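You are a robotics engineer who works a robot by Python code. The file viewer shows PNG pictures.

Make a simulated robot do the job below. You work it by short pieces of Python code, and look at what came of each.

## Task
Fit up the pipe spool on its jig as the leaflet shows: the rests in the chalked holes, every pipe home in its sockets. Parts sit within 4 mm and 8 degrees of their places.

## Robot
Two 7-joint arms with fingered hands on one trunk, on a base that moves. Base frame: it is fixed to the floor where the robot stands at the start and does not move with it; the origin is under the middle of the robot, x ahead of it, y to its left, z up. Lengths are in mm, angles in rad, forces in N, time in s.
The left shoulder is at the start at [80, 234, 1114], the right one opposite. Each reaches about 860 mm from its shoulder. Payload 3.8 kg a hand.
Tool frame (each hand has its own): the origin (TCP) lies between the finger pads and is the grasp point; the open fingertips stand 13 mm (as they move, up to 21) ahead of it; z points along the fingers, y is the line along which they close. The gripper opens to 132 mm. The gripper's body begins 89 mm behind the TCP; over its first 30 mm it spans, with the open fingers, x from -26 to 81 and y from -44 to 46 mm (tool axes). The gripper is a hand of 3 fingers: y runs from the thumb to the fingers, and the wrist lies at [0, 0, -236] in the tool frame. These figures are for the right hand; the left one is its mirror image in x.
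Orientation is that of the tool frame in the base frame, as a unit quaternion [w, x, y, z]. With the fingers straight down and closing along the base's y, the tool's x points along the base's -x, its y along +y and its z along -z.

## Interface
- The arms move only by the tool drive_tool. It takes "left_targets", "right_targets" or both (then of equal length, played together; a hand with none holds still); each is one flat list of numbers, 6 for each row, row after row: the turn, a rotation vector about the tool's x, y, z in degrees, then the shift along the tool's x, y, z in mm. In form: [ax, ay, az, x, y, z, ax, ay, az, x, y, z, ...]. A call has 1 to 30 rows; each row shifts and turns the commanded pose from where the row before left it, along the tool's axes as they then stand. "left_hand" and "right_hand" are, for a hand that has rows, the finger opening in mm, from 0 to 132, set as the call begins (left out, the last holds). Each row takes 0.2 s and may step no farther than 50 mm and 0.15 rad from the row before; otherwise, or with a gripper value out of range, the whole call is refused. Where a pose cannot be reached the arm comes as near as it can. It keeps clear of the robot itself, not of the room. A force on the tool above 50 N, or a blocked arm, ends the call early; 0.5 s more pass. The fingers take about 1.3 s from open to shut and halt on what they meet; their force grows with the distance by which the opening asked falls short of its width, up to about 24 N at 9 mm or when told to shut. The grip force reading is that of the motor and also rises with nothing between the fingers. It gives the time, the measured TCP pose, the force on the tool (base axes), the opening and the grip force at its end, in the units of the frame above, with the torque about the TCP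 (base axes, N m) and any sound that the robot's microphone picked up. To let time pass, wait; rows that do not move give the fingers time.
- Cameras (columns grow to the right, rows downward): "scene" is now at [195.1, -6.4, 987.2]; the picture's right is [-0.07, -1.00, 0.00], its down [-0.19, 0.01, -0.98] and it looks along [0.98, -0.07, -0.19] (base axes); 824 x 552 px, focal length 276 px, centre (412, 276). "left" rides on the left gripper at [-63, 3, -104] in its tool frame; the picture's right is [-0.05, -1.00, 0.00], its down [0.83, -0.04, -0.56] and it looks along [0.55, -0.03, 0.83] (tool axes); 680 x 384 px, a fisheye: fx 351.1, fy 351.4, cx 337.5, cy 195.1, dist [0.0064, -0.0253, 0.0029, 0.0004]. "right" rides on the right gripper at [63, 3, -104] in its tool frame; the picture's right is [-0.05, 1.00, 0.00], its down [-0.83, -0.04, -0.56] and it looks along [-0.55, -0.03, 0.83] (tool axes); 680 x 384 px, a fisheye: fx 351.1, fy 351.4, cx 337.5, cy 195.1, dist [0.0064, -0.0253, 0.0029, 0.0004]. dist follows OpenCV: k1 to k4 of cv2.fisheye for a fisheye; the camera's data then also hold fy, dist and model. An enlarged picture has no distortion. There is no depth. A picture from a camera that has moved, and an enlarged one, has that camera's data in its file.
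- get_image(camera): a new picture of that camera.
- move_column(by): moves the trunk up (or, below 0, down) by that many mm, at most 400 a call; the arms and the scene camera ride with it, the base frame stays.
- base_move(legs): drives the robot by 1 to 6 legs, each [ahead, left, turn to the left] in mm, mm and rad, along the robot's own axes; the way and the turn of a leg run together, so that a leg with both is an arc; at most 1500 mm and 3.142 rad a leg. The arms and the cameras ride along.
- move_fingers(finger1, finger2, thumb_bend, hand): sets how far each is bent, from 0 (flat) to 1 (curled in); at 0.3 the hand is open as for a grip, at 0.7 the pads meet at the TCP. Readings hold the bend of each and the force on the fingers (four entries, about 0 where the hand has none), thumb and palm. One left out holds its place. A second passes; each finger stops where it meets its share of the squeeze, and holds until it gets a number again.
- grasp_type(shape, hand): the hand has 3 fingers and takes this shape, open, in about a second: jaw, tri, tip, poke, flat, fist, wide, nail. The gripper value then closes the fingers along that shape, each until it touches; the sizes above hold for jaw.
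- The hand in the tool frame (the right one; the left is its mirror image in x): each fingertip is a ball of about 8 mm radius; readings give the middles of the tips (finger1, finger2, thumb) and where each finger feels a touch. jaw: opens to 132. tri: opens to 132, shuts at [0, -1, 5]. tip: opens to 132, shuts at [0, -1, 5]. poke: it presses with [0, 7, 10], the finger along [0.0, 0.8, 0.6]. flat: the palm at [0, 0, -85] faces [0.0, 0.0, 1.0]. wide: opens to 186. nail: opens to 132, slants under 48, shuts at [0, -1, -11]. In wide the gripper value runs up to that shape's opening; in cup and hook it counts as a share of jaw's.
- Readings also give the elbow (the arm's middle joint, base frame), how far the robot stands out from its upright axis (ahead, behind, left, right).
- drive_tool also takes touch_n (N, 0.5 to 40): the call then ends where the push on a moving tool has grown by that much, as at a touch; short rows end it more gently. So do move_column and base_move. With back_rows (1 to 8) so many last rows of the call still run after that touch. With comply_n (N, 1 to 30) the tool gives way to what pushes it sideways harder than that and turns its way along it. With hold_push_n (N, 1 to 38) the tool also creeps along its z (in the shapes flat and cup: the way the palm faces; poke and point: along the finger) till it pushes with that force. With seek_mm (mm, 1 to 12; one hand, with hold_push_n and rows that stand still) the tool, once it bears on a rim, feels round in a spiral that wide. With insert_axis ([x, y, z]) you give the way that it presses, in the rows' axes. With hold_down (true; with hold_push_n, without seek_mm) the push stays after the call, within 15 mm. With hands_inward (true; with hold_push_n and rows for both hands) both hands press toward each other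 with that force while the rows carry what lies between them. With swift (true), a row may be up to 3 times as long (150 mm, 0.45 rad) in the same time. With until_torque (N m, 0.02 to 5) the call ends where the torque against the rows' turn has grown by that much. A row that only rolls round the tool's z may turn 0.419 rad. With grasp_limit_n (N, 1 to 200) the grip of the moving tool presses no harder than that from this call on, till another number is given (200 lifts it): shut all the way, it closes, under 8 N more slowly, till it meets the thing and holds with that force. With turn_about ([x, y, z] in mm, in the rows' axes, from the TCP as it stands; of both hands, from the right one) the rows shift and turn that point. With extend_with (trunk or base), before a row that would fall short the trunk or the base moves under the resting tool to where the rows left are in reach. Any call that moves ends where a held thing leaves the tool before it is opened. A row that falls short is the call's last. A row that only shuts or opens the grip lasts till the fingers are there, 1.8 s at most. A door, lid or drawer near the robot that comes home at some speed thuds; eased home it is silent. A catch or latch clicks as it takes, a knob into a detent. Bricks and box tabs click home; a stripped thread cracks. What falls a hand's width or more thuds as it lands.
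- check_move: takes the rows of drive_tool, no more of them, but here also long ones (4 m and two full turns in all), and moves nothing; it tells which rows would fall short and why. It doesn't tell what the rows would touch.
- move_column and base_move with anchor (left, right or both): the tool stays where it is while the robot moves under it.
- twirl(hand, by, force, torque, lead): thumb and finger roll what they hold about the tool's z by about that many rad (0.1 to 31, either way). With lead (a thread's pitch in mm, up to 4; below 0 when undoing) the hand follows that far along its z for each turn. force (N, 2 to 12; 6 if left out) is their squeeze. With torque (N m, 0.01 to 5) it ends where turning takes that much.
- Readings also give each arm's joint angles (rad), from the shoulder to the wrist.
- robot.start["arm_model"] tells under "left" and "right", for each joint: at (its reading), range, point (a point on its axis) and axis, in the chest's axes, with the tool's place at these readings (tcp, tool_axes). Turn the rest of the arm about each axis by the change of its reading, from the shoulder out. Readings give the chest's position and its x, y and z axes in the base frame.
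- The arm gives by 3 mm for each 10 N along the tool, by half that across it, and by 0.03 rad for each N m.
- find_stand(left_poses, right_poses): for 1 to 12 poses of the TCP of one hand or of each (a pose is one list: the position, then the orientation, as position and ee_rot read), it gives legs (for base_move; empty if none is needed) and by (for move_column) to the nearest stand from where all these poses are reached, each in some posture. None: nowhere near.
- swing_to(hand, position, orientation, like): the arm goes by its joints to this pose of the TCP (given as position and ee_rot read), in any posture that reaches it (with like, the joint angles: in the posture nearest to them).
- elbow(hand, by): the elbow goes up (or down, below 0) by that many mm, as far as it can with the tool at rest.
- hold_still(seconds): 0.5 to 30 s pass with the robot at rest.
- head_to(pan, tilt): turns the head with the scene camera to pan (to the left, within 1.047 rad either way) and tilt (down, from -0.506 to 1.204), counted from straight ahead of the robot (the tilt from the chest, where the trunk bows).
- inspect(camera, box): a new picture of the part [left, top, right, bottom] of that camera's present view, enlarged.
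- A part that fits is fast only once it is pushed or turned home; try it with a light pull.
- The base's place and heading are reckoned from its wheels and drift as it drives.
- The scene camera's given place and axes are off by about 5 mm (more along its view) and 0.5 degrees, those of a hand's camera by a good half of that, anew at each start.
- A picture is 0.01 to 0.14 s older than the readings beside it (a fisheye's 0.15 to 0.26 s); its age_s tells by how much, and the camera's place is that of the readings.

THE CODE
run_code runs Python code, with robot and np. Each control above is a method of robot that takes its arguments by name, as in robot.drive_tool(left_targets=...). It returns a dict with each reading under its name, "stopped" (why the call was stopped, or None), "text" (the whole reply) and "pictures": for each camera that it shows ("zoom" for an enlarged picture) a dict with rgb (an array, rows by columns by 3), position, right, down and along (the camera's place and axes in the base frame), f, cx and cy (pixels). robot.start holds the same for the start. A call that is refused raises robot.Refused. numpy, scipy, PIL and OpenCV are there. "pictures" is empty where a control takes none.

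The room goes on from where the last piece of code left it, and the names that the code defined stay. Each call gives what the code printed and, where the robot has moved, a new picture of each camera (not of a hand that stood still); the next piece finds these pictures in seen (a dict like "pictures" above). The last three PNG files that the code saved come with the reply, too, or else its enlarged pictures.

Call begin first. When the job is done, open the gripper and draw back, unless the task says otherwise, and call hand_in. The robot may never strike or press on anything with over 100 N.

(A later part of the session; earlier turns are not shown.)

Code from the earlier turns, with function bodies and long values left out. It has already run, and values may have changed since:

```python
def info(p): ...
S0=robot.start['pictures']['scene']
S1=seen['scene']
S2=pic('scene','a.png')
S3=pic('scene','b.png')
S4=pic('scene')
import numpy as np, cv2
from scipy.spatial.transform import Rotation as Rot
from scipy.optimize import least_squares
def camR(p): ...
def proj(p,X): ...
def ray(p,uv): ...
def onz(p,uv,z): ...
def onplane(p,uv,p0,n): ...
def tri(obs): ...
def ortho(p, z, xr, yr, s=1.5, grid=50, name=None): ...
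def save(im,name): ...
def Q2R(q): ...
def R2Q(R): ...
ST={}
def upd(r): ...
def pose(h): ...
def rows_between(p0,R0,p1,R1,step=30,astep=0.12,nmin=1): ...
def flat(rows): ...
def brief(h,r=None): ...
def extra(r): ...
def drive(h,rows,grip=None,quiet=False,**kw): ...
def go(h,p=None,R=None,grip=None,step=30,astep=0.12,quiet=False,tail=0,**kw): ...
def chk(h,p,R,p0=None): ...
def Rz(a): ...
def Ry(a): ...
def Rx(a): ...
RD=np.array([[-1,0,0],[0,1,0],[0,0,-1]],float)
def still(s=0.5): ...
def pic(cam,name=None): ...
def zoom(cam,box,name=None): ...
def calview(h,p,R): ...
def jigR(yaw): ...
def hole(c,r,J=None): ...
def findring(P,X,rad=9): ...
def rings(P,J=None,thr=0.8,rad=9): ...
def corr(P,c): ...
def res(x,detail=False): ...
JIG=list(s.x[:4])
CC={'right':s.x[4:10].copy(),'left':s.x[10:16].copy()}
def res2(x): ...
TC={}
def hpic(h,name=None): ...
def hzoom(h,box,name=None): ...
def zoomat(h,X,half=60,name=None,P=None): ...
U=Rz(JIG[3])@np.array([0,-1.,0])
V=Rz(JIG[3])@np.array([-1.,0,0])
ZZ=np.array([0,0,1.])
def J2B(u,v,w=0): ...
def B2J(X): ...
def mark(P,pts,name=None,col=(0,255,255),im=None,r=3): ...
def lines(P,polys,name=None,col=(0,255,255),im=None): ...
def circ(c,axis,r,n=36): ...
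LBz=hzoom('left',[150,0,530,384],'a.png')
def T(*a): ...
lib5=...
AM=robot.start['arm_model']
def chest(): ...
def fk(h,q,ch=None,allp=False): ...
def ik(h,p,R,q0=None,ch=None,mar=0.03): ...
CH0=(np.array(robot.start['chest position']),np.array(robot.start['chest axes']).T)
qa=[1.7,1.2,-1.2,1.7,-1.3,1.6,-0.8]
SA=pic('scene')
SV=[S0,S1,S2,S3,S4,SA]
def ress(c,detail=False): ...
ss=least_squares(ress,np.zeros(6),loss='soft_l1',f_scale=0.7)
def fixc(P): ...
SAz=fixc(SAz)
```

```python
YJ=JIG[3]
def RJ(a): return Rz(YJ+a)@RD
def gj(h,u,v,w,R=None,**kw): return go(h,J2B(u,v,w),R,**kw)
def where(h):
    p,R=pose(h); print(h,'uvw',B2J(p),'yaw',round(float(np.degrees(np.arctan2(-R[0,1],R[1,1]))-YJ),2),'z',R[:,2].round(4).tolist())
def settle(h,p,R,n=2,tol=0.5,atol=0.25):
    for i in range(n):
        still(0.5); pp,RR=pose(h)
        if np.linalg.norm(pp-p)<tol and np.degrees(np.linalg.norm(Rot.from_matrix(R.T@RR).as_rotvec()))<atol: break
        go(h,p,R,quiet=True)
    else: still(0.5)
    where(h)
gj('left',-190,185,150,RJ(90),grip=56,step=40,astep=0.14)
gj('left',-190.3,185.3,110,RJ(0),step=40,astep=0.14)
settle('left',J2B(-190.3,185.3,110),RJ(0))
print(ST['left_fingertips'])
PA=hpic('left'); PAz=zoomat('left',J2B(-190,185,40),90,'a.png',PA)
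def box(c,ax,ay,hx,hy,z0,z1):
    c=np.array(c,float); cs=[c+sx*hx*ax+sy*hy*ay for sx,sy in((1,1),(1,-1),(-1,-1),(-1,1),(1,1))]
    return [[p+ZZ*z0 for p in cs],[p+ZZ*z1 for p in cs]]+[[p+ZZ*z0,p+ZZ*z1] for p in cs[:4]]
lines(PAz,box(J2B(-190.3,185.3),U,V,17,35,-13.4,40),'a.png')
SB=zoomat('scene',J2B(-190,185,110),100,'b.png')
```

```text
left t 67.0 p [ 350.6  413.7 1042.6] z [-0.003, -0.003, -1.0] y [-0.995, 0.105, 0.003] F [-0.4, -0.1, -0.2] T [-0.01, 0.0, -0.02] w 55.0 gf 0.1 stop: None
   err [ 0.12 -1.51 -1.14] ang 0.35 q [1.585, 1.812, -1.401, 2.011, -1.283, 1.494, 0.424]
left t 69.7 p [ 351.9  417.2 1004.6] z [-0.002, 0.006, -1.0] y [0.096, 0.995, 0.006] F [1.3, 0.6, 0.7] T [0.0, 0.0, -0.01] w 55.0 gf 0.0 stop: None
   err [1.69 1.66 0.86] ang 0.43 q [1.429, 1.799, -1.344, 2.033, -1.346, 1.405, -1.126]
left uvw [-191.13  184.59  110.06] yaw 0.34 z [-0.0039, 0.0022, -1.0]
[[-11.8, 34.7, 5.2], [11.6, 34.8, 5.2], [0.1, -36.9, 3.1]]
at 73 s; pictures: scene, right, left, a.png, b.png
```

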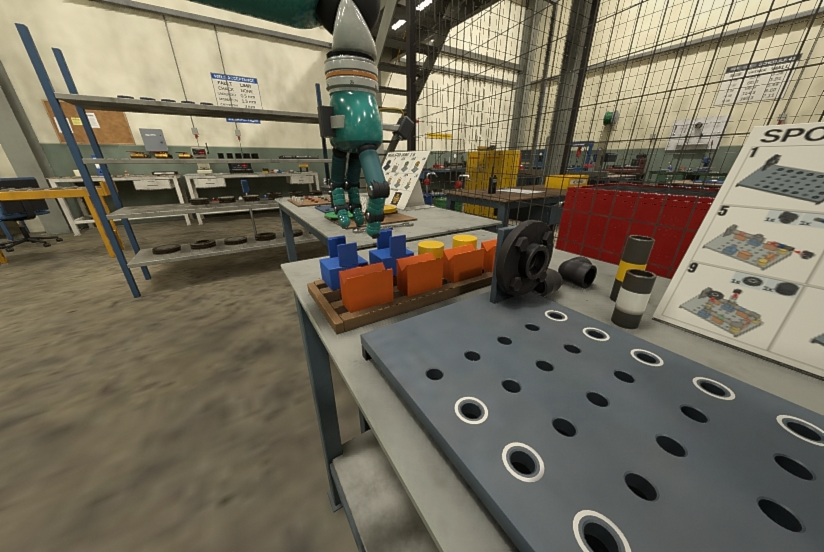

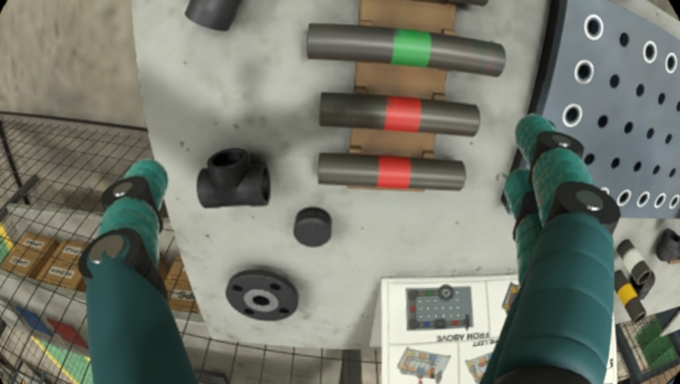

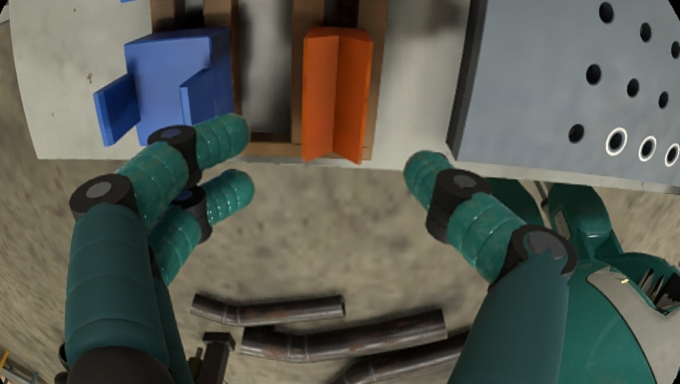

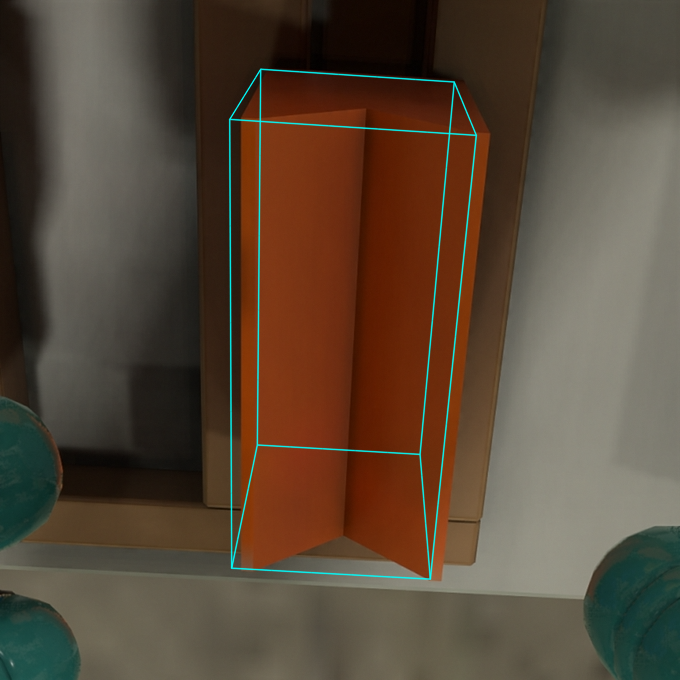

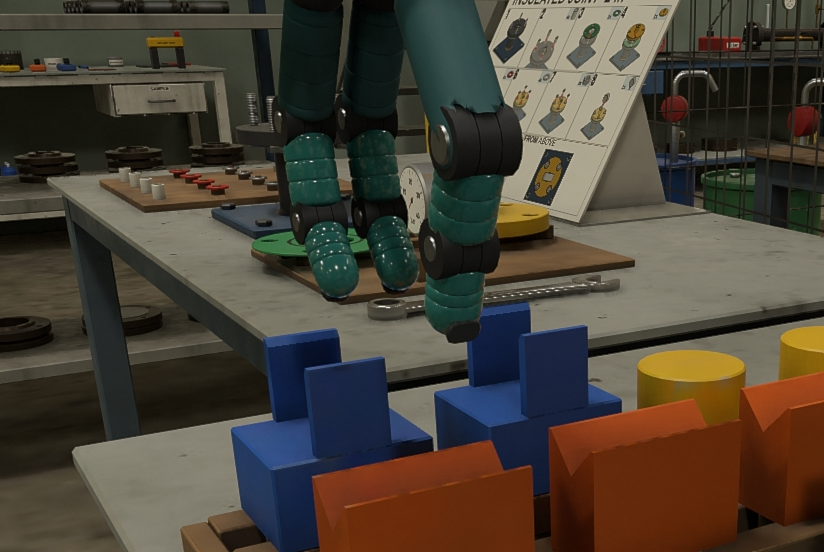

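```python
def totool(P,X):
    p,R=P['tool']; return (np.asarray(X)-p)@R
def ontoolx(P,uv,x):
    p,R=P['tool']; return totool(P,onplane(P,uv,p+R[:,0]*x,R[:,0]))
print('finger1 tip',ontoolx(PA,(230,135),-12),'dip',ontoolx(PA,(172,134),-22),'pip',ontoolx(PA,(98,190),-24))
print('thumb tip',ontoolx(PA,(424,170),0),'dip',ontoolx(PA,(462,181),-11),'pip',ontoolx(PA,(543,243),-13))
for a,b in [((462,181),(431,250)),((543,243),(441,148))]: 
    X,e=tri([(PA,a),(SB,b)]); print('thumb',totool(PA,X),e)
for a,b in [((172,134),(345,220)),((98,190),(410,120))]: 
    X,e=tri([(PA,a),(SB,b)]); print('f1?',totool(PA,X),e)
Z=hzoom('left',[40,60,300,320],'a.png'); 
robot.head_to(pan=1.0,tilt=0.1); still(); zoomat('scene',J2B(-190,185,220),200,'b.png');
```

```text
finger1 tip [-12.    33.29   1.04] dip [-22.    44.32 -20.37] pip [-24.    48.63 -53.34]
thumb tip [  0.   -36.54   4.22] dip [-11.   -41.26 -20.88] pip [-13.   -53.95 -51.13]
thumb [  2.39 -42.38 -12.9 ] [8.5, 8.5]
thumb [  4.65 -60.29 -43.25] [9.5, 9.5]
f1? [-6.69 57.91 -5.2 ] [8.4, 8.4]
f1? [-22.78  51.7  -47.09] [2.8, 2.8]
at 75 s; pictures: scene, a.png, b.png
```

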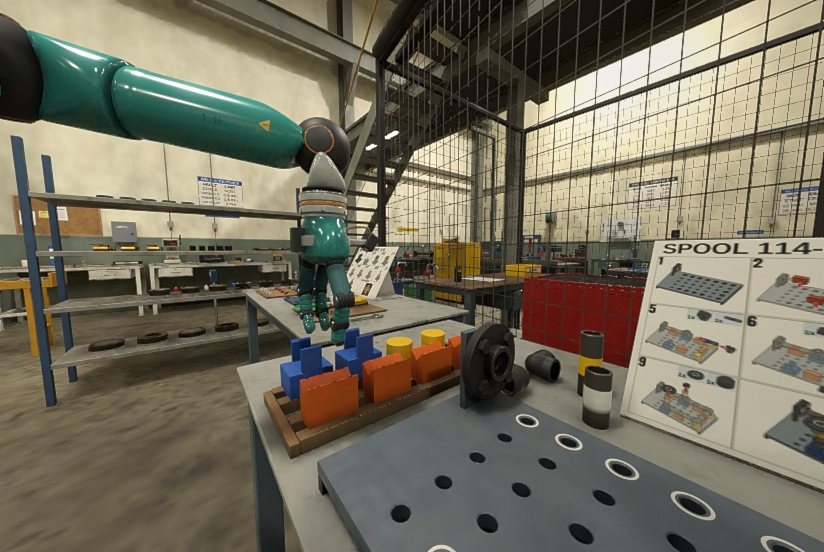

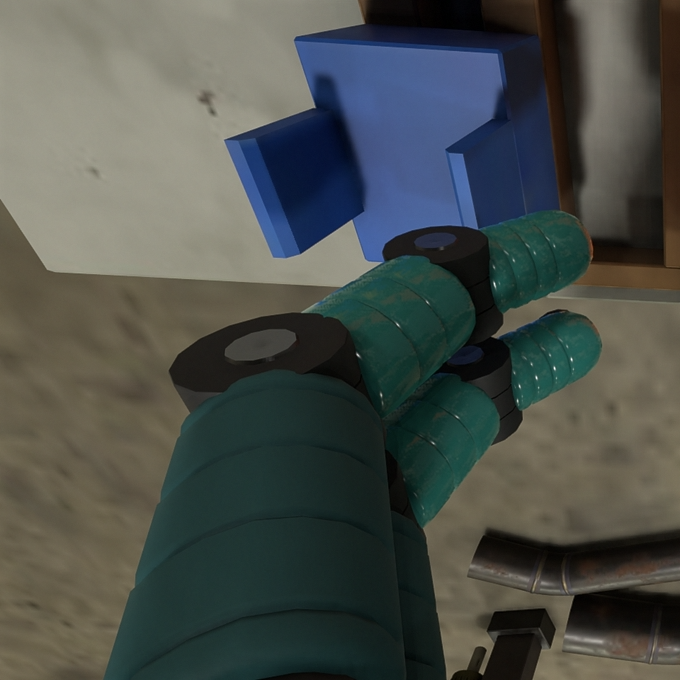

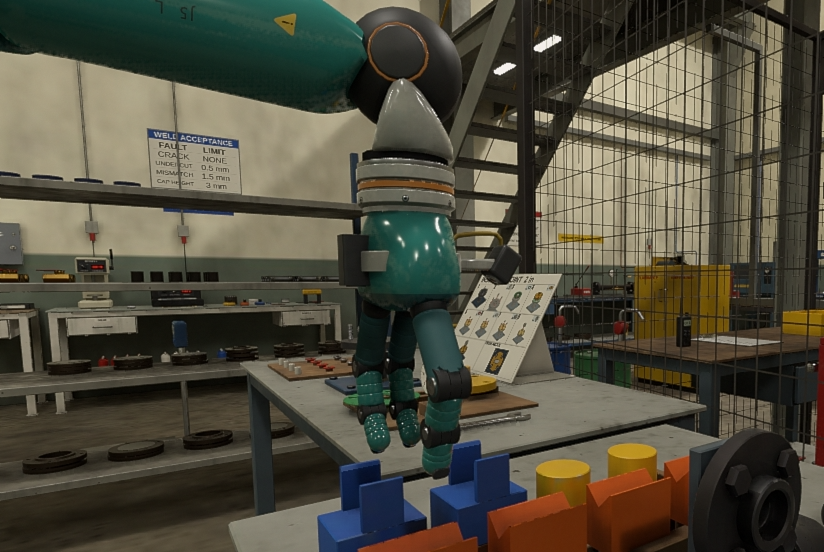

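```python
robot.head_to(pan=0.9,tilt=0.4)
gj('left',-189,185.3,60,RJ(0),grip=50)
gj('left',-189,185.3,24,RJ(0),touch_n=5,step=10)
still(); where('left')
def fingers(h): print('  bend',ST[h+'_bend'],'ff',ST[h+'_finger forces'],'tips',ST[h+'_fingertips'])
drive('left',[[0]*6]*2,grip=0); still(); brief('left'); fingers('left'); where('left')
PB=hpic('left')
```

```text
left t 76.9 p [348.4 414.6 954.3] z [-0.0, -0.004, -1.0] y [0.106, 0.994, -0.004] F [0.1, 0.3, -0.9] T [0.0, 0.01, -0.01] w 47.0 gf 0.1 stop: None
   err [-1.68  0.35  0.56] ang 0.41 q [1.325, 1.766, -1.379, 2.054, -1.422, 1.276, -1.107]
left t 78.8 p [350.8 412.9 916.9] z [0.002, 0.002, -1.0] y [0.098, 0.995, 0.002] F [-0.2, 0.4, 0.1] T [-0.03, -0.01, -0.03] w 48.9 gf 0.0 stop: None
   err [ 0.72 -1.35 -0.84] ang 0.2 q [1.26, 1.719, -1.408, 2.042, -1.494, 1.199, -1.07]
left uvw [-187.64  184.34   23.06] yaw 0.12 z [0.0021, 0.0019, -1.0]
left t 81.2 p [350.3 413.5 916.8] z [0.002, 0.004, -1.0] y [0.098, 0.995, 0.004] F [0.2, 0.3, 0.0] T [0.02, 0.0, 0.02] w 29.0 gf 24.0 stop: None
left t 81.7 p [350.3 413.4 916.8] z [0.002, 0.004, -1.0] y [0.098, 0.995, 0.004] F [-1.0, -0.2, -0.2] T [0.04, -0.01, 0.01] w 29.0 gf 24.7 stop: None
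  bend [0.62, 0.62, 0.61] ff [11.4, 11.5, 0.0, 0.0, 22.3, 0.1] tips [[-12.4, 22.8, 5.7], [11.2, 21.2, 5.9], [0.7, -23.2, 3.9]]
left uvw [-188.18  185.     23.06] yaw 0.12 z [0.0022, 0.0039, -1.0]
at 82 s; pictures: scene, left
```

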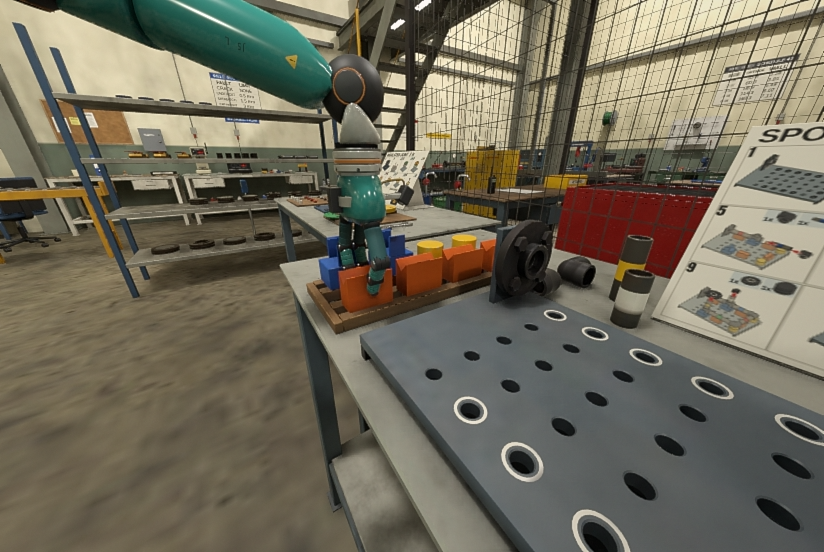

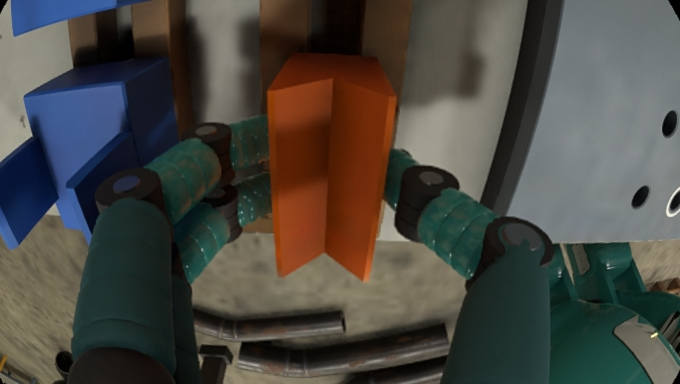

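```python
p,R=pose('left'); go('left',p+[0,0,30],R,step=10); go('left',p+[0,0,110],R,step=25)
still(); print(ST['left_mean force'])
gj('left',-60,160,130,RJ(-45))
gj('left',25,100,110,RJ(-90)); still(0.6)
robot.head_to(pan=0.5,tilt=0.35); still()
PC=hpic('left'); PCz=hzoom('left',[210,40,450,300],'a.png')
SC=zoomat('scene',pose('left')[0]-[0,0,15],60,'b.png'); fingers('left')
```

```text
left t 82.8 p [350.7 413.6 946.4] z [0.002, 0.004, -1.0] y [0.098, 0.995, 0.004] F [0.3, -0.3, -2.6] T [-0.01, 0.02, 0.01] w 29.0 gf 23.8 stop: None
   err [ 0.4  0.2 -0.4] ang 0.0 q [1.299, 1.754, -1.367, 2.053, -1.443, 1.269, -1.086]
left t 84.8 p [ 351.6  412.7 1027.5] z [0.0, 0.002, -1.0] y [0.098, 0.995, 0.002] F [0.2, -0.8, -2.9] T [-0.02, -0.01, 0.02] w 29.0 gf 23.9 stop: None
   err [ 1.3 -0.7  0.7] ang 0.16 q [1.408, 1.801, -1.246, 2.028, -1.312, 1.471, -1.115]
[-0.17, -0.35, -3.24]
left t 87.1 p [ 362.9  284.1 1024.4] z [-0.003, 0.004, -1.0] y [0.774, 0.634, 0.0] F [0.2, -0.9, -3.3] T [-0.01, 0.01, -0.03] w 29.0 gf 24.1 stop: None
   err [0.53 0.73 0.66] ang 0.26 q [1.515, 1.499, -1.232, 2.143, -1.349, 1.518, -1.473]
left t 89.0 p [ 414.3  194.  1001.9] z [-0.003, -0.003, -1.0] y [0.996, -0.093, -0.003] F [-0.2, 0.4, -3.1] T [0.01, -0.03, 0.01] w 29.0 gf 24.3 stop: None
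   err [ 0.71  1.2  -1.84] ang 0.44 q [1.545, 1.154, -1.248, 1.957, -1.435, 1.539, -2.1]
  bend [0.62, 0.61, 0.61] ff [12.0, 11.9, 0.0, 0.0, 23.8, 0.1] tips [[-12.4, 22.8, 5.7], [11.2, 21.2, 5.9], [-0.1, -23.1, 3.9]]
at 91 s; pictures: scene, left, a.png, b.png
```

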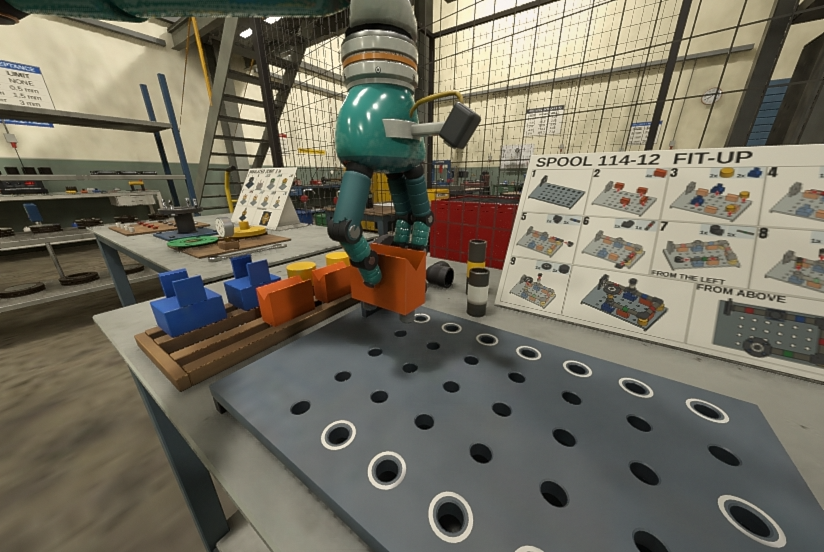

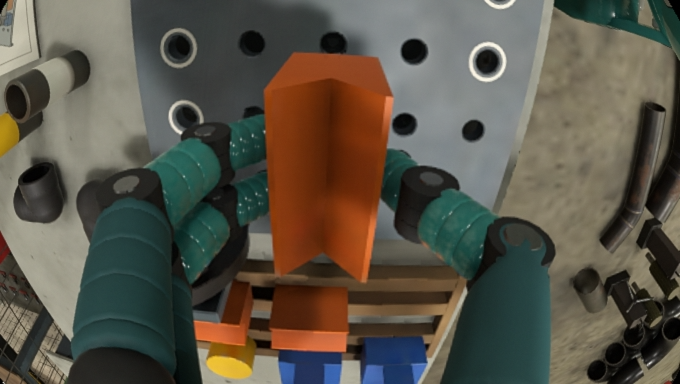

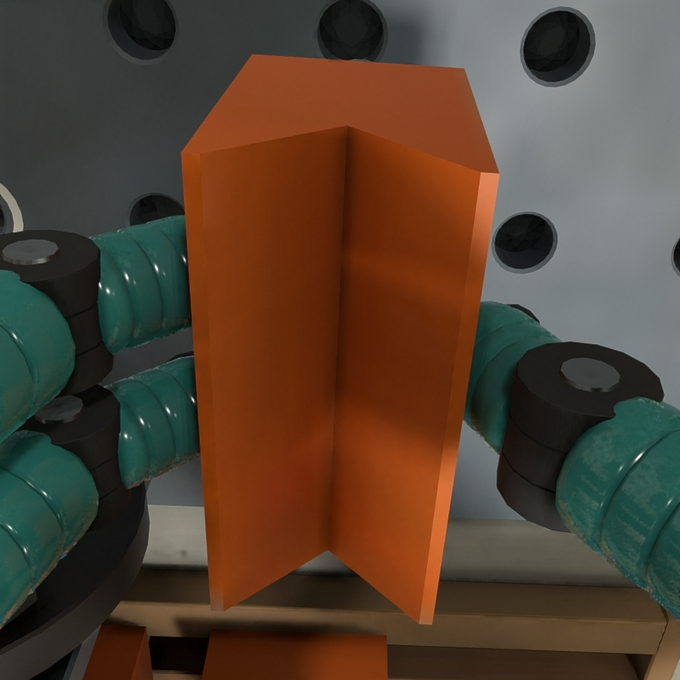

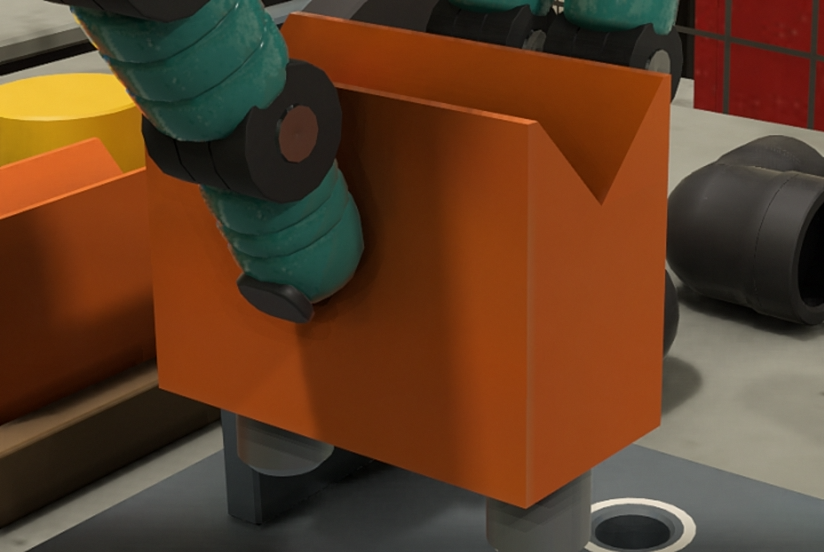

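```python
def fitpose(h,obs,x0=None,verbose=True,tool=None):
    # obs: list of (P, model point in part frame (tool-like axes), uv, weight) -> part pose in the tool frame
    p,R=tool or pose(h)
    def f(x):
        Rb=Rot.from_rotvec(np.radians(x[3:6])).as_matrix()
        return np.concatenate([w*(proj(P,p+R@(x[:3]+Rb@np.array(m,float)))-uv) for P,m,uv,w in obs])
    s=least_squares(f,np.array([0,0,35,0,0,0.]) if x0 is None else x0)
    if verbose: print('pose in tool',s.x,'res',s.fun.round(1))
    return s.x
def fo(x,P,pts): pass
hp=[((-1,1,1),(181,153)),((-1,-1,1),(499,173)),((1,1,1),(211,611)),((1,-1,1),(432,625)),((-1,1,0),(252,54)),((-1,-1,0),(465,68))]
sp=[((-1,-1,1),(529,123)),((-1,1,1),(670,74)),((-1,-1,0),(527,509)),((-1,1,0),(660,426)),((1,-1,0),(159,387)),((1,1,1),(291,12))]
p,R=pose('left')
def f(x):
    Rb=Rot.from_rotvec(np.radians(x[3:6])).as_matrix(); d=np.array([35,x[6],-x[7]])
    return np.concatenate([proj(PCz,p+R@(x[:3]+Rb@(d*m)))-uv for m,uv in hp]+[proj(SC,p+R@(x[:3]+Rb@(d*m))+x[8:11])-uv for m,uv in sp]+[x[8:11]*0.5])
s=least_squares(f,[0,0,35,0,0,0,17,53,0,0,0]); print(s.x,s.fun)
xo=s.x.copy()
```

```text
[ 0.03 -3.48 33.28  1.46 -0.15 -0.01 16.79 53.1  -1.01 -1.16 -1.01] [ 0.04  0.69 -1.05  0.77  1.76  0.5  -0.24  0.3   0.92 -1.24 -0.94 -1.84 -0.78  1.5   0.14 -0.02 -0.36 -0.32  0.14 -0.88 -2.    0.51  3.15 -1.16 -0.51 -0.58
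 -0.5 ]
at 91 s; pictures: none, as the robot has not moved
```

```python
def toolfor(x,pp,Rp):
    Rb=Rot.from_rotvec(np.radians(x[3:6])).as_matrix(); Rt=Rp@Rb.T
    return np.array(pp)-Rt@x[:3],Rt
def partpose(h,x):
    p,R=pose(h); return p+R@x[:3],R@Rot.from_rotvec(np.radians(x[3:6])).as_matrix()
def camerr(P,thr=0.88,verbose=True):
    rs=rings(P,thr=thr,rad=7)
    if not rs: print('no rings'); return np.zeros(3)
    d=np.array([B2J(x[4])-[50*x[0],50*x[1],0] for x in rs])
    if verbose: print('rings seen minus model (u,v):',[((x[0],x[1]),e[:2].round(1).tolist()) for x,e in zip(rs,d)])
    return d.mean(0)
robot.head_to(pan=0.45,tilt=0.4)
pt,Rt=toolfor(xo,J2B(25,0,60),RJ(-90)); go('left',pt,Rt); still(); P=hpic('left'); camerr(P)
pt,Rt=toolfor(xo,J2B(25,0,22),RJ(-90)); go('left',pt,Rt,step=15); settle('left',pt,Rt)
print(B2J(partpose('left',xo)[0]))
P=hpic('left'); camerr(P)
S=zoomat('scene',J2B(25,0,15),50,'a.png')
```

```text
left t 94.6 p [513.2 180.9 988.1] z [0.03, -0.003, -1.0] y [0.995, -0.092, 0.03] F [-0.3, 0.1, -3.5] T [0.03, 0.0, -0.05] w 29.5 gf 24.3 stop: None
   err [-2.49 -1.53  1.  ] ang 0.55 q [1.569, 0.946, -1.295, 1.527, -1.501, 1.524, -2.325]
rings seen minus model (u,v): [((1, 4), [0.6, -1.0]), ((2, 4), [0.3, -0.9])]
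left t 96.1 p [517.6 181.6 948.3] z [0.024, 0.006, -1.0] y [0.995, -0.102, 0.024] F [-0.1, -0.4, -2.4] T [-0.02, -0.04, 0.0] w 29.5 gf 23.9 stop: None
   err [ 1.91 -0.83 -0.8 ] ang 0.35 q [1.515, 0.92, -1.321, 1.511, -1.548, 1.471, -2.339]
left uvw [26.43 -1.87 55.46] yaw -90.11 z [0.0257, 0.0044, -0.9997]
[26.17  0.77 22.1 ]
rings seen minus model (u,v): [((1, 4), [1.5, -1.0]), ((2, 4), [1.1, -1.2])]
at 99 s; pictures: scene, left, a.png
```

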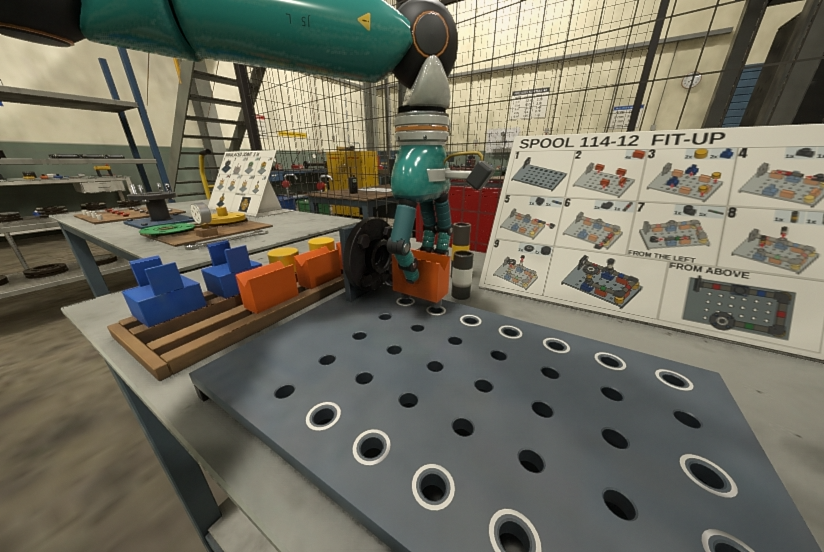

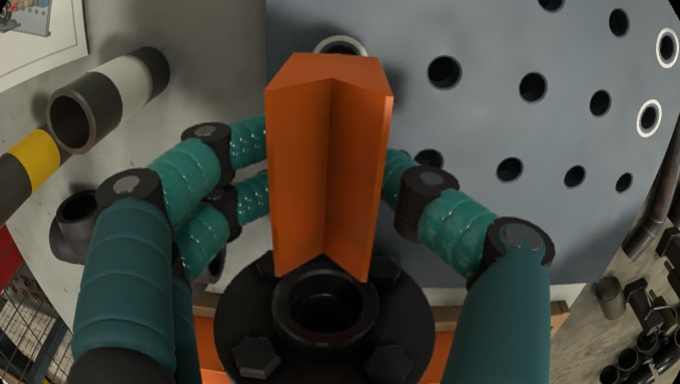

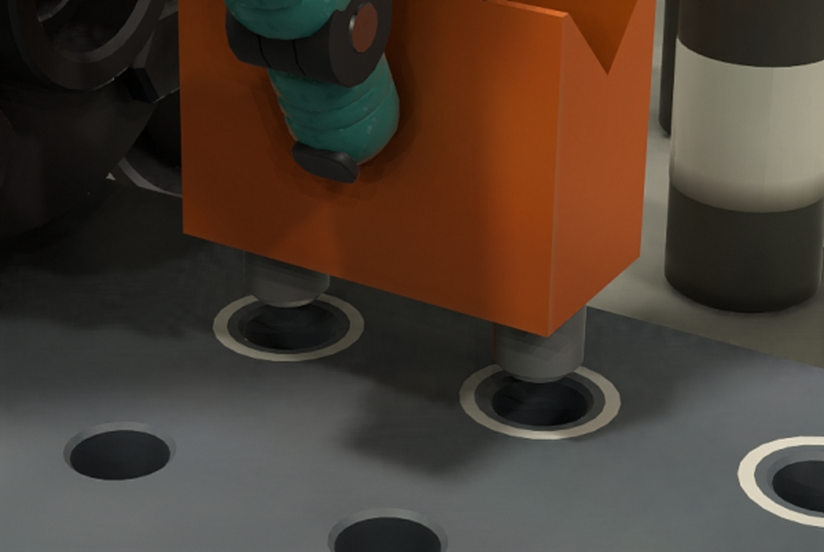

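```python
pt,Rt=toolfor(xo,J2B(25.5,-0.3,-3),RJ(-90)); go('left',pt,Rt,step=3,touch_n=10); still(); brief('left')
print(B2J(partpose('left',xo)[0]),ST['left_mean force'])
S=zoomat('scene',J2B(25,0,15),50,'a.png')
```

```text
left t 100.8 p [514.1 180.8 927.9] z [0.024, -0.005, -1.0] y [0.995, -0.102, 0.024] F [-5.0, -0.3, 3.8] T [0.03, 0.07, 0.01] w 29.5 gf 24.2 stop: None
   err [-1.84 -1.1   3.8 ] ang 0.35 q [1.48, 0.911, -1.328, 1.508, -1.569, 1.436, -2.339]
left t 101.3 p [514.1 180.8 927.7] z [0.024, -0.005, -1.0] y [0.995, -0.102, 0.024] F [-4.9, -1.9, 6.2] T [0.02, 0.05, 0.01] w 29.6 gf 23.8 stop: None
[26.97  1.46  0.61] [-4.53, -1.22, 5.41]
at 101 s; pictures: scene, left, a.png
```

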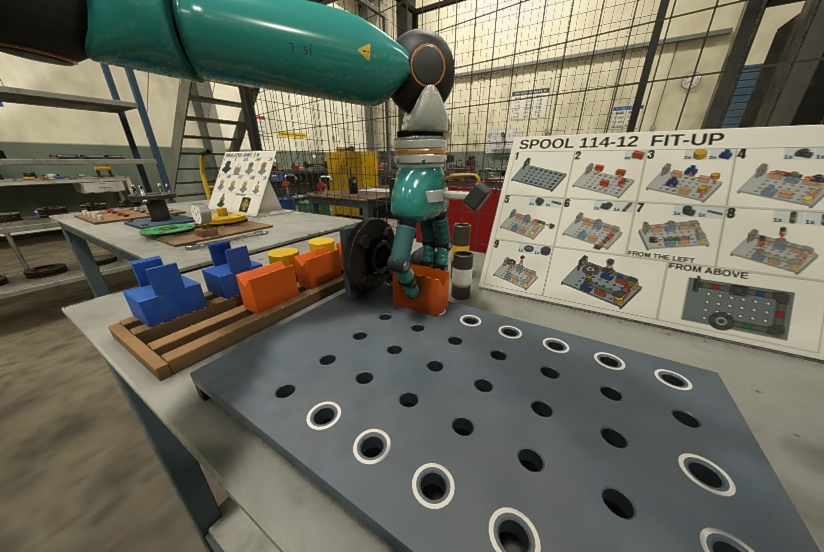

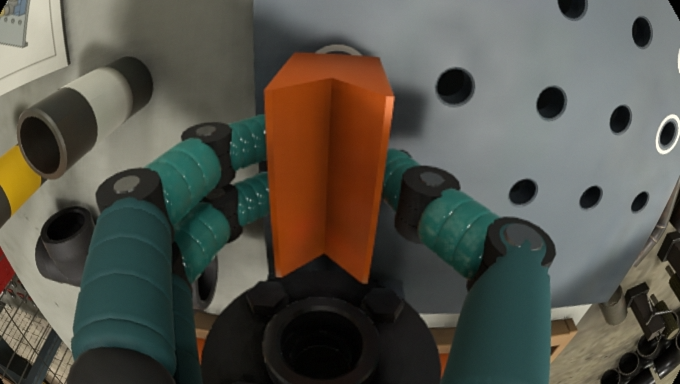

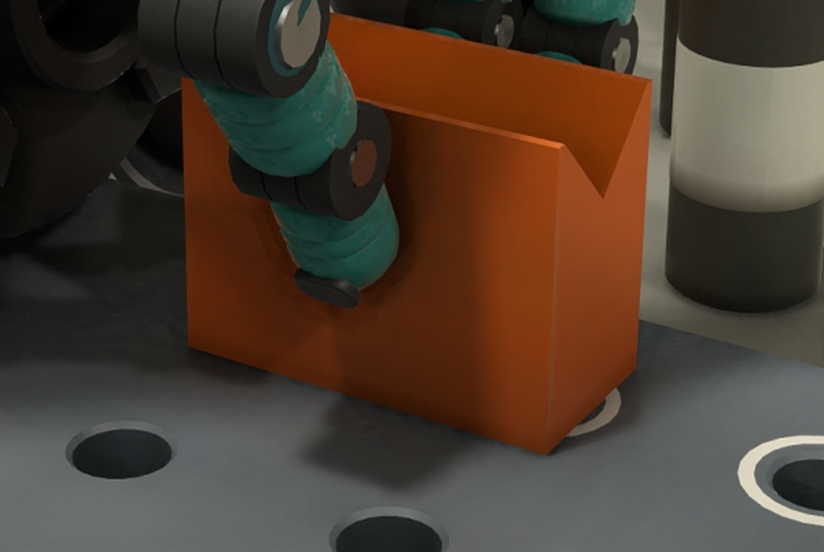

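```python
drive('left',[[0,0,0,0,0,1]]*4,touch_n=12); still(); print(B2J(partpose('left',xo)[0]),ST['left_mean force'])
S=zoomat('scene',J2B(25,0,15),50,'a.png')
drive('left',[[0,0,0,0,0,-2]]+[[0]*6]); 
drive('left',[[0]*6]*3,grip=56)
p,R=pose('left'); go('left',p+[0,0,90],R,step=20); still()
S=zoomat('scene',J2B(25,0,15),50,'b.png'); 
lines(S,box(J2B(25,0),V,U,16.8,35,0,53.1),'b.png');
```

```text
left t 102.3 p [514.8 182.3 927.8] z [0.026, -0.008, -1.0] y [0.994, -0.102, 0.027] F [-5.3, -1.4, 11.7] T [0.0, 0.05, 0.05] w 29.9 gf 23.7 stop: None
[25.41  0.82  0.6 ] [-5.6, -1.4, 11.17]
left t 103.3 p [514.9 182.3 927.9] z [0.027, -0.006, -1.0] y [0.995, -0.097, 0.027] F [-5.7, -1.9, 8.4] T [0.02, 0.07, -0.01] w 29.9 gf 24.1 stop: None
left t 106.7 p [514.9 182.8 942.4] z [0.022, -0.004, -1.0] y [0.995, -0.102, 0.023] F [0.1, -0.1, -0.8] T [0.06, 0.03, 0.01] w 55.5 gf 0.0 stop: None
left t 108.2 p [ 514.   183.2 1020.6] z [0.025, -0.004, -1.0] y [0.994, -0.102, 0.026] F [1.0, -0.8, 0.2] T [-0.01, -0.02, 0.0] w 55.5 gf 0.0 stop: None
   err [ -0.9   0.4 -11.8] ang 0.16 q [1.611, 0.955, -1.258, 1.503, -1.466, 1.592, -2.353]
at 109 s; pictures: scene, right, left, a.png, b.png
```

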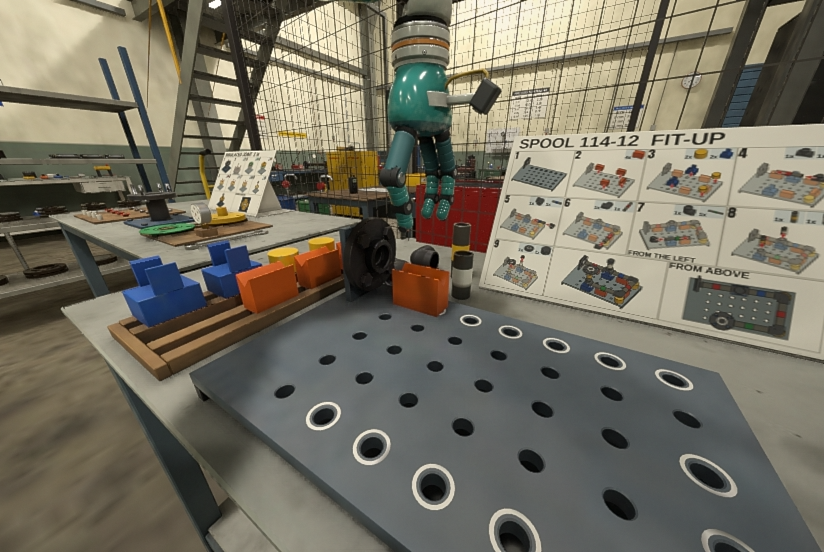

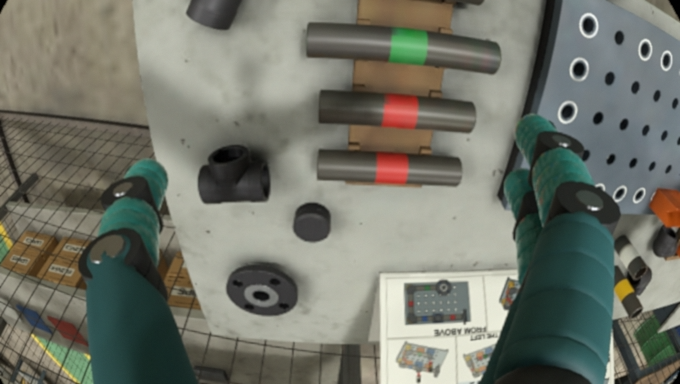

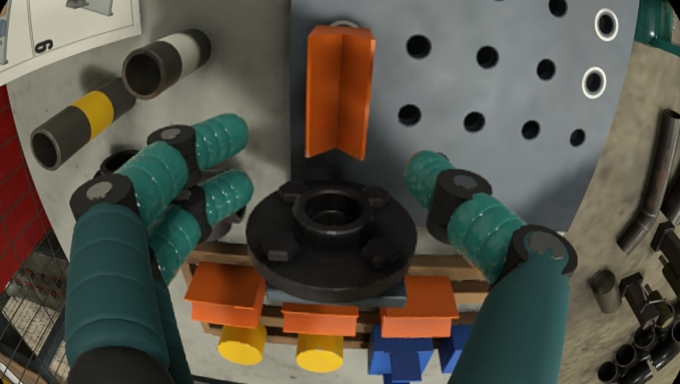

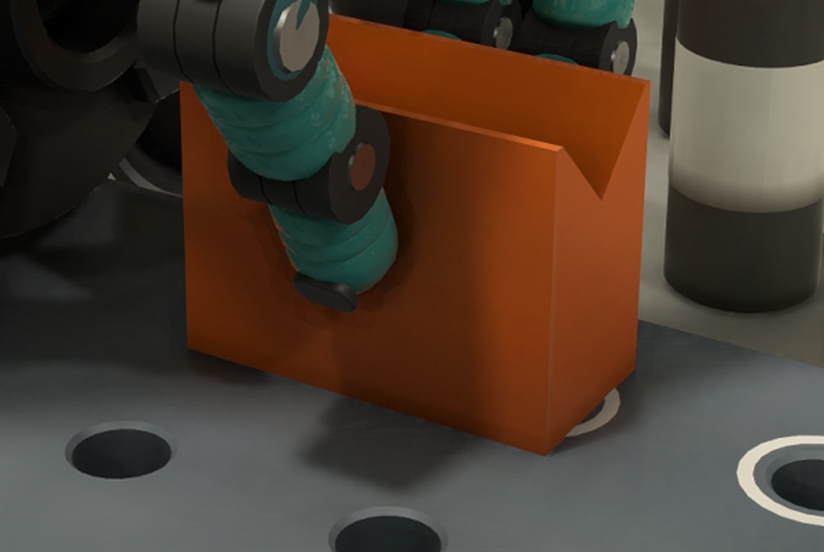

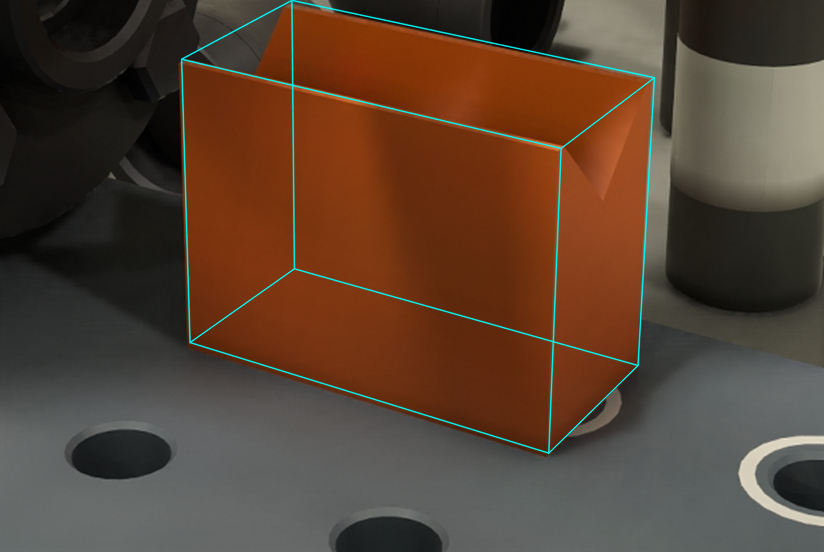

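```python
lib6=r'''
from scipy.ndimage import map_coordinates, gaussian_filter
def seg(a,b,n=12,t0=0.08,t1=0.92):
    a=np.array(a,float);b=np.array(b,float); return a+(b-a)*np.linspace(t0,t1,n)[:,None]
def edgefit(views,model,x0,prior=None,rngs=(25,12,6,4),verbose=True,names=None):
    """views: pictures; model(x,P)-> list of (n,3) point rows along edges in the base frame"""
    x=np.array(x0,float); x0=x.copy()
    ims=[gaussian_filter(np.sqrt(P['rgb'].astype(float)+4)*16,(1.0,1.0,0)) for P in views]
    for rg in rngs:
        T_=[]
        for P,im in zip(views,ims):
            for k,c in enumerate(model(x,P)):
                uv=proj(P,c); t=np.gradient(uv,axis=0); t/=np.linalg.norm(t,axis=1,keepdims=True)+1e-9; n=np.stack([-t[:,1],t[:,0]],1)
                s=np.arange(-rg-1,rg+1.01,0.5); q=uv[:,None,:]+n[:,None,:]*s[None,:,None]
                prof=np.stack([map_coordinates(im[...,j],[q[...,1],q[...,0]],order=1,mode='nearest') for j in range(3)],-1)
                g=np.linalg.norm(prof[:,4:]-prof[:,:-4],axis=-1); ss=s[2:-2]
                gw=g*np.exp(-0.5*(ss/(rg*0.9))**2)
                j=gw.argmax(1); gm=g[np.arange(len(j)),j]
                H,W=im.shape[:2]
                ok=(gm>3.5)&(uv[:,0]>2)&(uv[:,0]<W-3)&(uv[:,1]>2)&(uv[:,1]<H-3)
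                T_.append((uv+n*ss[j][:,None],n,ok))
        def f(xx):
            out=[];i=0
            for P in views:
                for c in model(xx,P):
                    tg,n,ok=T_[i]; i+=1; out.append((((proj(P,c)-tg)*n).sum(1))[ok])
            if prior is not None: out.append((xx-x0)/np.array(prior))
            return np.concatenate(out)
        s=least_squares(f,x,loss='cauchy',f_scale=max(1.0,rg/5),x_scale=1.0); x=s.x
    if verbose: print('fit',x,'n',len(s.fun),'med',round(float(np.median(np.abs(s.fun))),2),'in2px',round(float((np.abs(s.fun)<2).mean()),2))
    for P,nm in zip(views,names or []):
        if nm: mark(P,np.concatenate(model(x,P)),nm,r=1)
    return x
def rv(x): return Rot.from_rotvec(np.radians(x)).as_matrix()
def orange_edges(near=-1):
    a=35*near;b=16.8;H=-53.1;hv=-38.3;e=14.9
    E=[seg((a,s*b,H),(-a,s*b,H)) for s in(1,-1)]+[seg((a,b,0),(a,-b,0))]+[seg((a,s*b,0),(a,s*b,H)) for s in(1,-1)]
    E+=[seg((k,s*e,H),(k,0,hv),8) for s in(1,-1) for k in(a,-a)]
    return E
def inhand(E):
    def m(x,P):
        p,R=P['tool']; Rb=rv(x[3:6]); return [p+(x[:3]+e@Rb.T)@R.T for e in E]
    return m
def onjig(E,R0):
    def m(x,P):
        Rb=Rz(x[3])@R0; return [J2B(*x[:3])+e@Rb.T for e in E]
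    return m
'''
open('lib6.py','w').write(lib6); exec(lib6)
print(edgefit([PCz],inhand(orange_edges()),[1,-2,34,0,0,0],prior=[3,3,3,3,3,3]))
robot.head_to(pan=0.9,tilt=0.4)
gj('left',-20,110,150,RJ(-60),step=40,astep=0.14); gj('left',-189,89.6,150,RJ(0),step=40,astep=0.14,grip=50); gj('left',-189,89.6,90,RJ(0)); still(0.6)
Z=zoomat('left',J2B(-189,89.6,30),100)
xt=edgefit([Z],onjig(orange_edges(),RJ(0)),[-189,89.6,-13.4,0],prior=[3,3,0.3,3],names=['a.png'])
```

```text
fit [ 0.06 -3.27 33.25  1.3   0.    0.15] n 98 med 0.48 in2px 1.0
[ 0.06 -3.27 33.25  1.3   0.    0.15]
left t 112.0 p [ 409.9  239.  1036.8] z [-0.005, 0.003, -1.0] y [0.911, 0.412, -0.003] F [0.2, -0.1, -1.1] T [-0.01, -0.01, 0.01] w 55.6 gf 0.1 stop: None
   err [ 1.77  0.43 -6.94] ang 0.35 q [1.56, 1.288, -1.206, 1.953, -1.363, 1.595, -1.702]
left t 114.7 p [ 446.   403.9 1043.7] z [0.004, -0.008, -1.0] y [0.1, 0.995, -0.008] F [-0.2, -1.0, 0.7] T [-0.03, 0.02, 0.03] w 50.6 gf 0.0 stop: None
   err [ 0.7  -0.79 -0.04] ang 0.51 q [1.497, 1.518, -1.257, 1.658, -1.347, 1.581, -1.192]
left t 115.7 p [444.3 405.2 982.7] z [0.0, 0.008, -1.0] y [0.102, 0.995, 0.008] F [0.1, 0.6, 0.3] T [-0.01, -0.02, 0.01] w 50.6 gf 0.0 stop: None
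   err [-1.    0.51 -1.04] ang 0.47 q [1.431, 1.51, -1.339, 1.702, -1.401, 1.438, -1.173]
fit [-189.1    90.46  -10.72    0.16] n 96 med 0.5 in2px 0.99
at 116 s; pictures: scene, left, a.png
```

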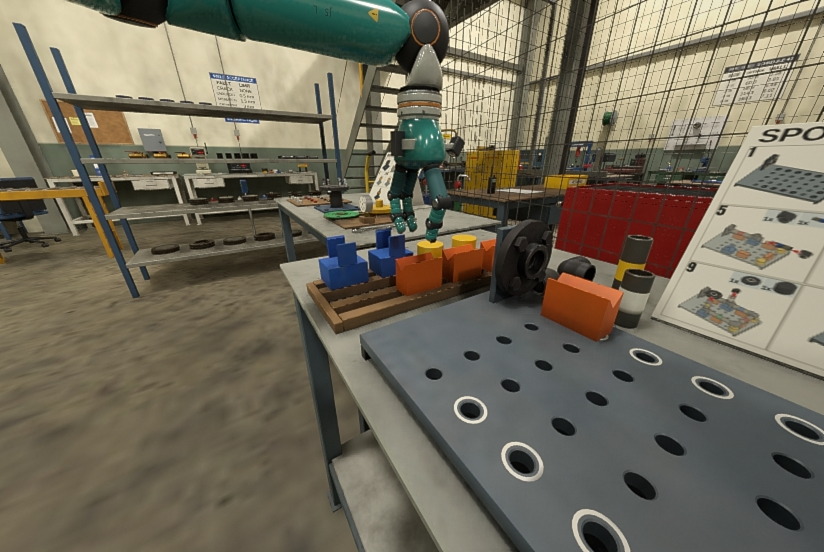

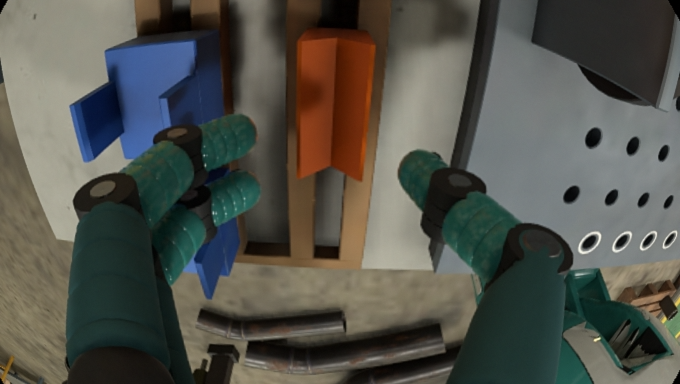

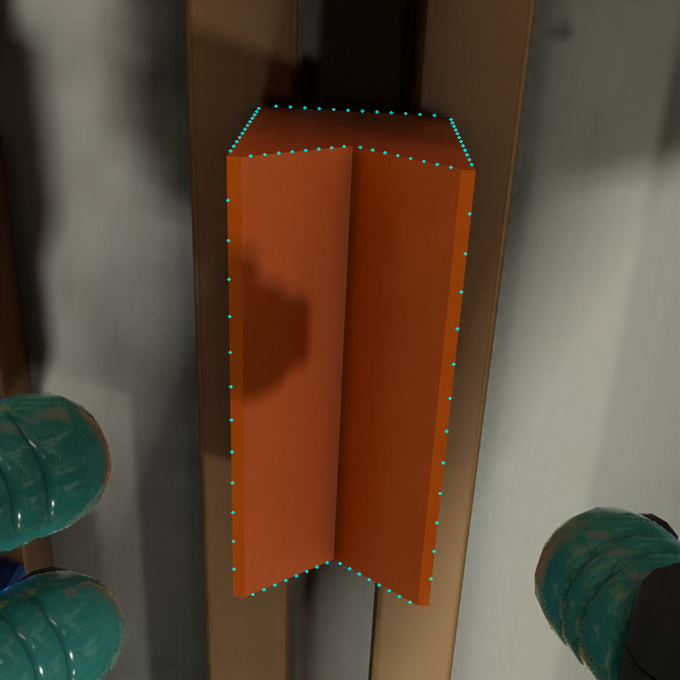

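```python
def pick(h,uvw,R,opening,lift=110,yoff=2.0,limit=None):
    p=J2B(*uvw)+R[:,1]*yoff
    go(h,p-R[:,2]*35,R,grip=opening,quiet=True); still(0.5)
    r=go(h,p,R,touch_n=6,step=10,quiet=True)
    if r['stopped']: brief(h); raise RuntimeError('stopped on the way down')
    still(0.5); where(h)
    kw={} if limit is None else {'grasp_limit_n':limit}
    drive(h,[[0]*6]*2,grip=0,**kw); fingers(h)
    if lift:
        p,R=pose(h); go(h,p+[0,0,30],R,step=10,quiet=True); go(h,p+[0,0,lift],R,step=25,quiet=True); still(0.5); print('load',ST[h+'_mean force'],'w',ST[h+'_grip_width'])
def hover(h,x,uvw,Rp):
    pt,Rt=toolfor(x,J2B(*uvw),Rp); go(h,pt+[0,0,35],Rt,quiet=True); still(0.5); go(h,pt,Rt,step=15,quiet=True); settle(h,pt,Rt,n=1,tol=1.0,atol=0.5)
    print('part at',B2J(partpose(h,x)[0]))
def seat(h,x,uvw,Rp,n=12):
    pt,Rt=toolfor(x,J2B(*uvw),Rp); go(h,pt-[0,0,6],Rt,step=3,touch_n=n,quiet=True); still(); brief(h)
    o=B2J(partpose(h,x)[0]); print('part at',o,'F',ST[h+'_mean force']); return o
def release(h,opening,up=90):
    drive(h,[[0]*6]*3,grip=opening)
    p,R=pose(h); go(h,p+[0,0,up],R,step=20,quiet=True); still(); where(h)
pick('left',(xt[0],xt[1],23),RJ(0),50,lift=130)
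gj('left',-20,110,150,RJ(-45),quiet=True); gj('left',200,40,130,RJ(-90)); still(0.6)
Z=hzoom('left',[210,40,450,300]); xo=edgefit([Z],inhand(orange_edges()),[0,-3,33.5,1,0,0],prior=[3,3,3,3,3,3],names=['a.png'])
robot.head_to(pan=0.0,tilt=0.4)
hover('left',xo,(225,0,22),RJ(-90)); camerr(hpic('left'))
S=zoomat('scene',J2B(225,0,15),50,'b.png')
```

```text
left uvw [-191.12   89.62   24.16] yaw 0.23 z [0.004, -0.0002, -1.0]
left t 122.5 p [445.5 406.7 917.5] z [0.004, -0.0, -1.0] y [0.096, 0.995, 0.0] F [0.7, -1.2, 0.5] T [0.01, -0.01, 0.02] w 30.8 gf 24.0 stop: None
  bend [0.62, 0.62, 0.6] ff [10.6, 10.2, 0.0, 0.0, 21.0, 0.0] tips [[-11.7, 20.5, 5.4], [12.0, 21.1, 4.5], [0.2, -24.2, 3.2]]
load [-0.18, -0.15, -3.34] w 30.7
left t 130.2 p [ 455.2   12.6 1022. ] z [0.0, 0.006, -1.0] y [0.995, -0.099, -0.0] F [0.4, -0.9, -2.9] T [0.02, -0.03, 0.01] w 30.3 gf 24.0 stop: None
   err [-0.61 -0.08 -1.74] ang 0.33 q [1.717, 0.607, -1.26, 1.522, -1.454, 1.616, -1.967]
fit [-0.29 -2.39 34.83 -0.04  0.43  0.35] n 97 med 0.41 in2px 1.0
left uvw [223.52  -1.85  56.16] yaw -90.02 z [-0.0035, -0.014, -0.9999]
part at [224.3    0.62  21.34]
rings seen minus model (u,v): [((2, 0), [-1.0, 0.3]), ((6, 4), [-1.0, 0.2]), ((2, 4), [-0.5, 0.0]), ((3, 4), [-0.6, 0.0]), ((4, 4), [-0.7, 0.1])]
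at 137 s; pictures: scene, left, a.png, b.png
```

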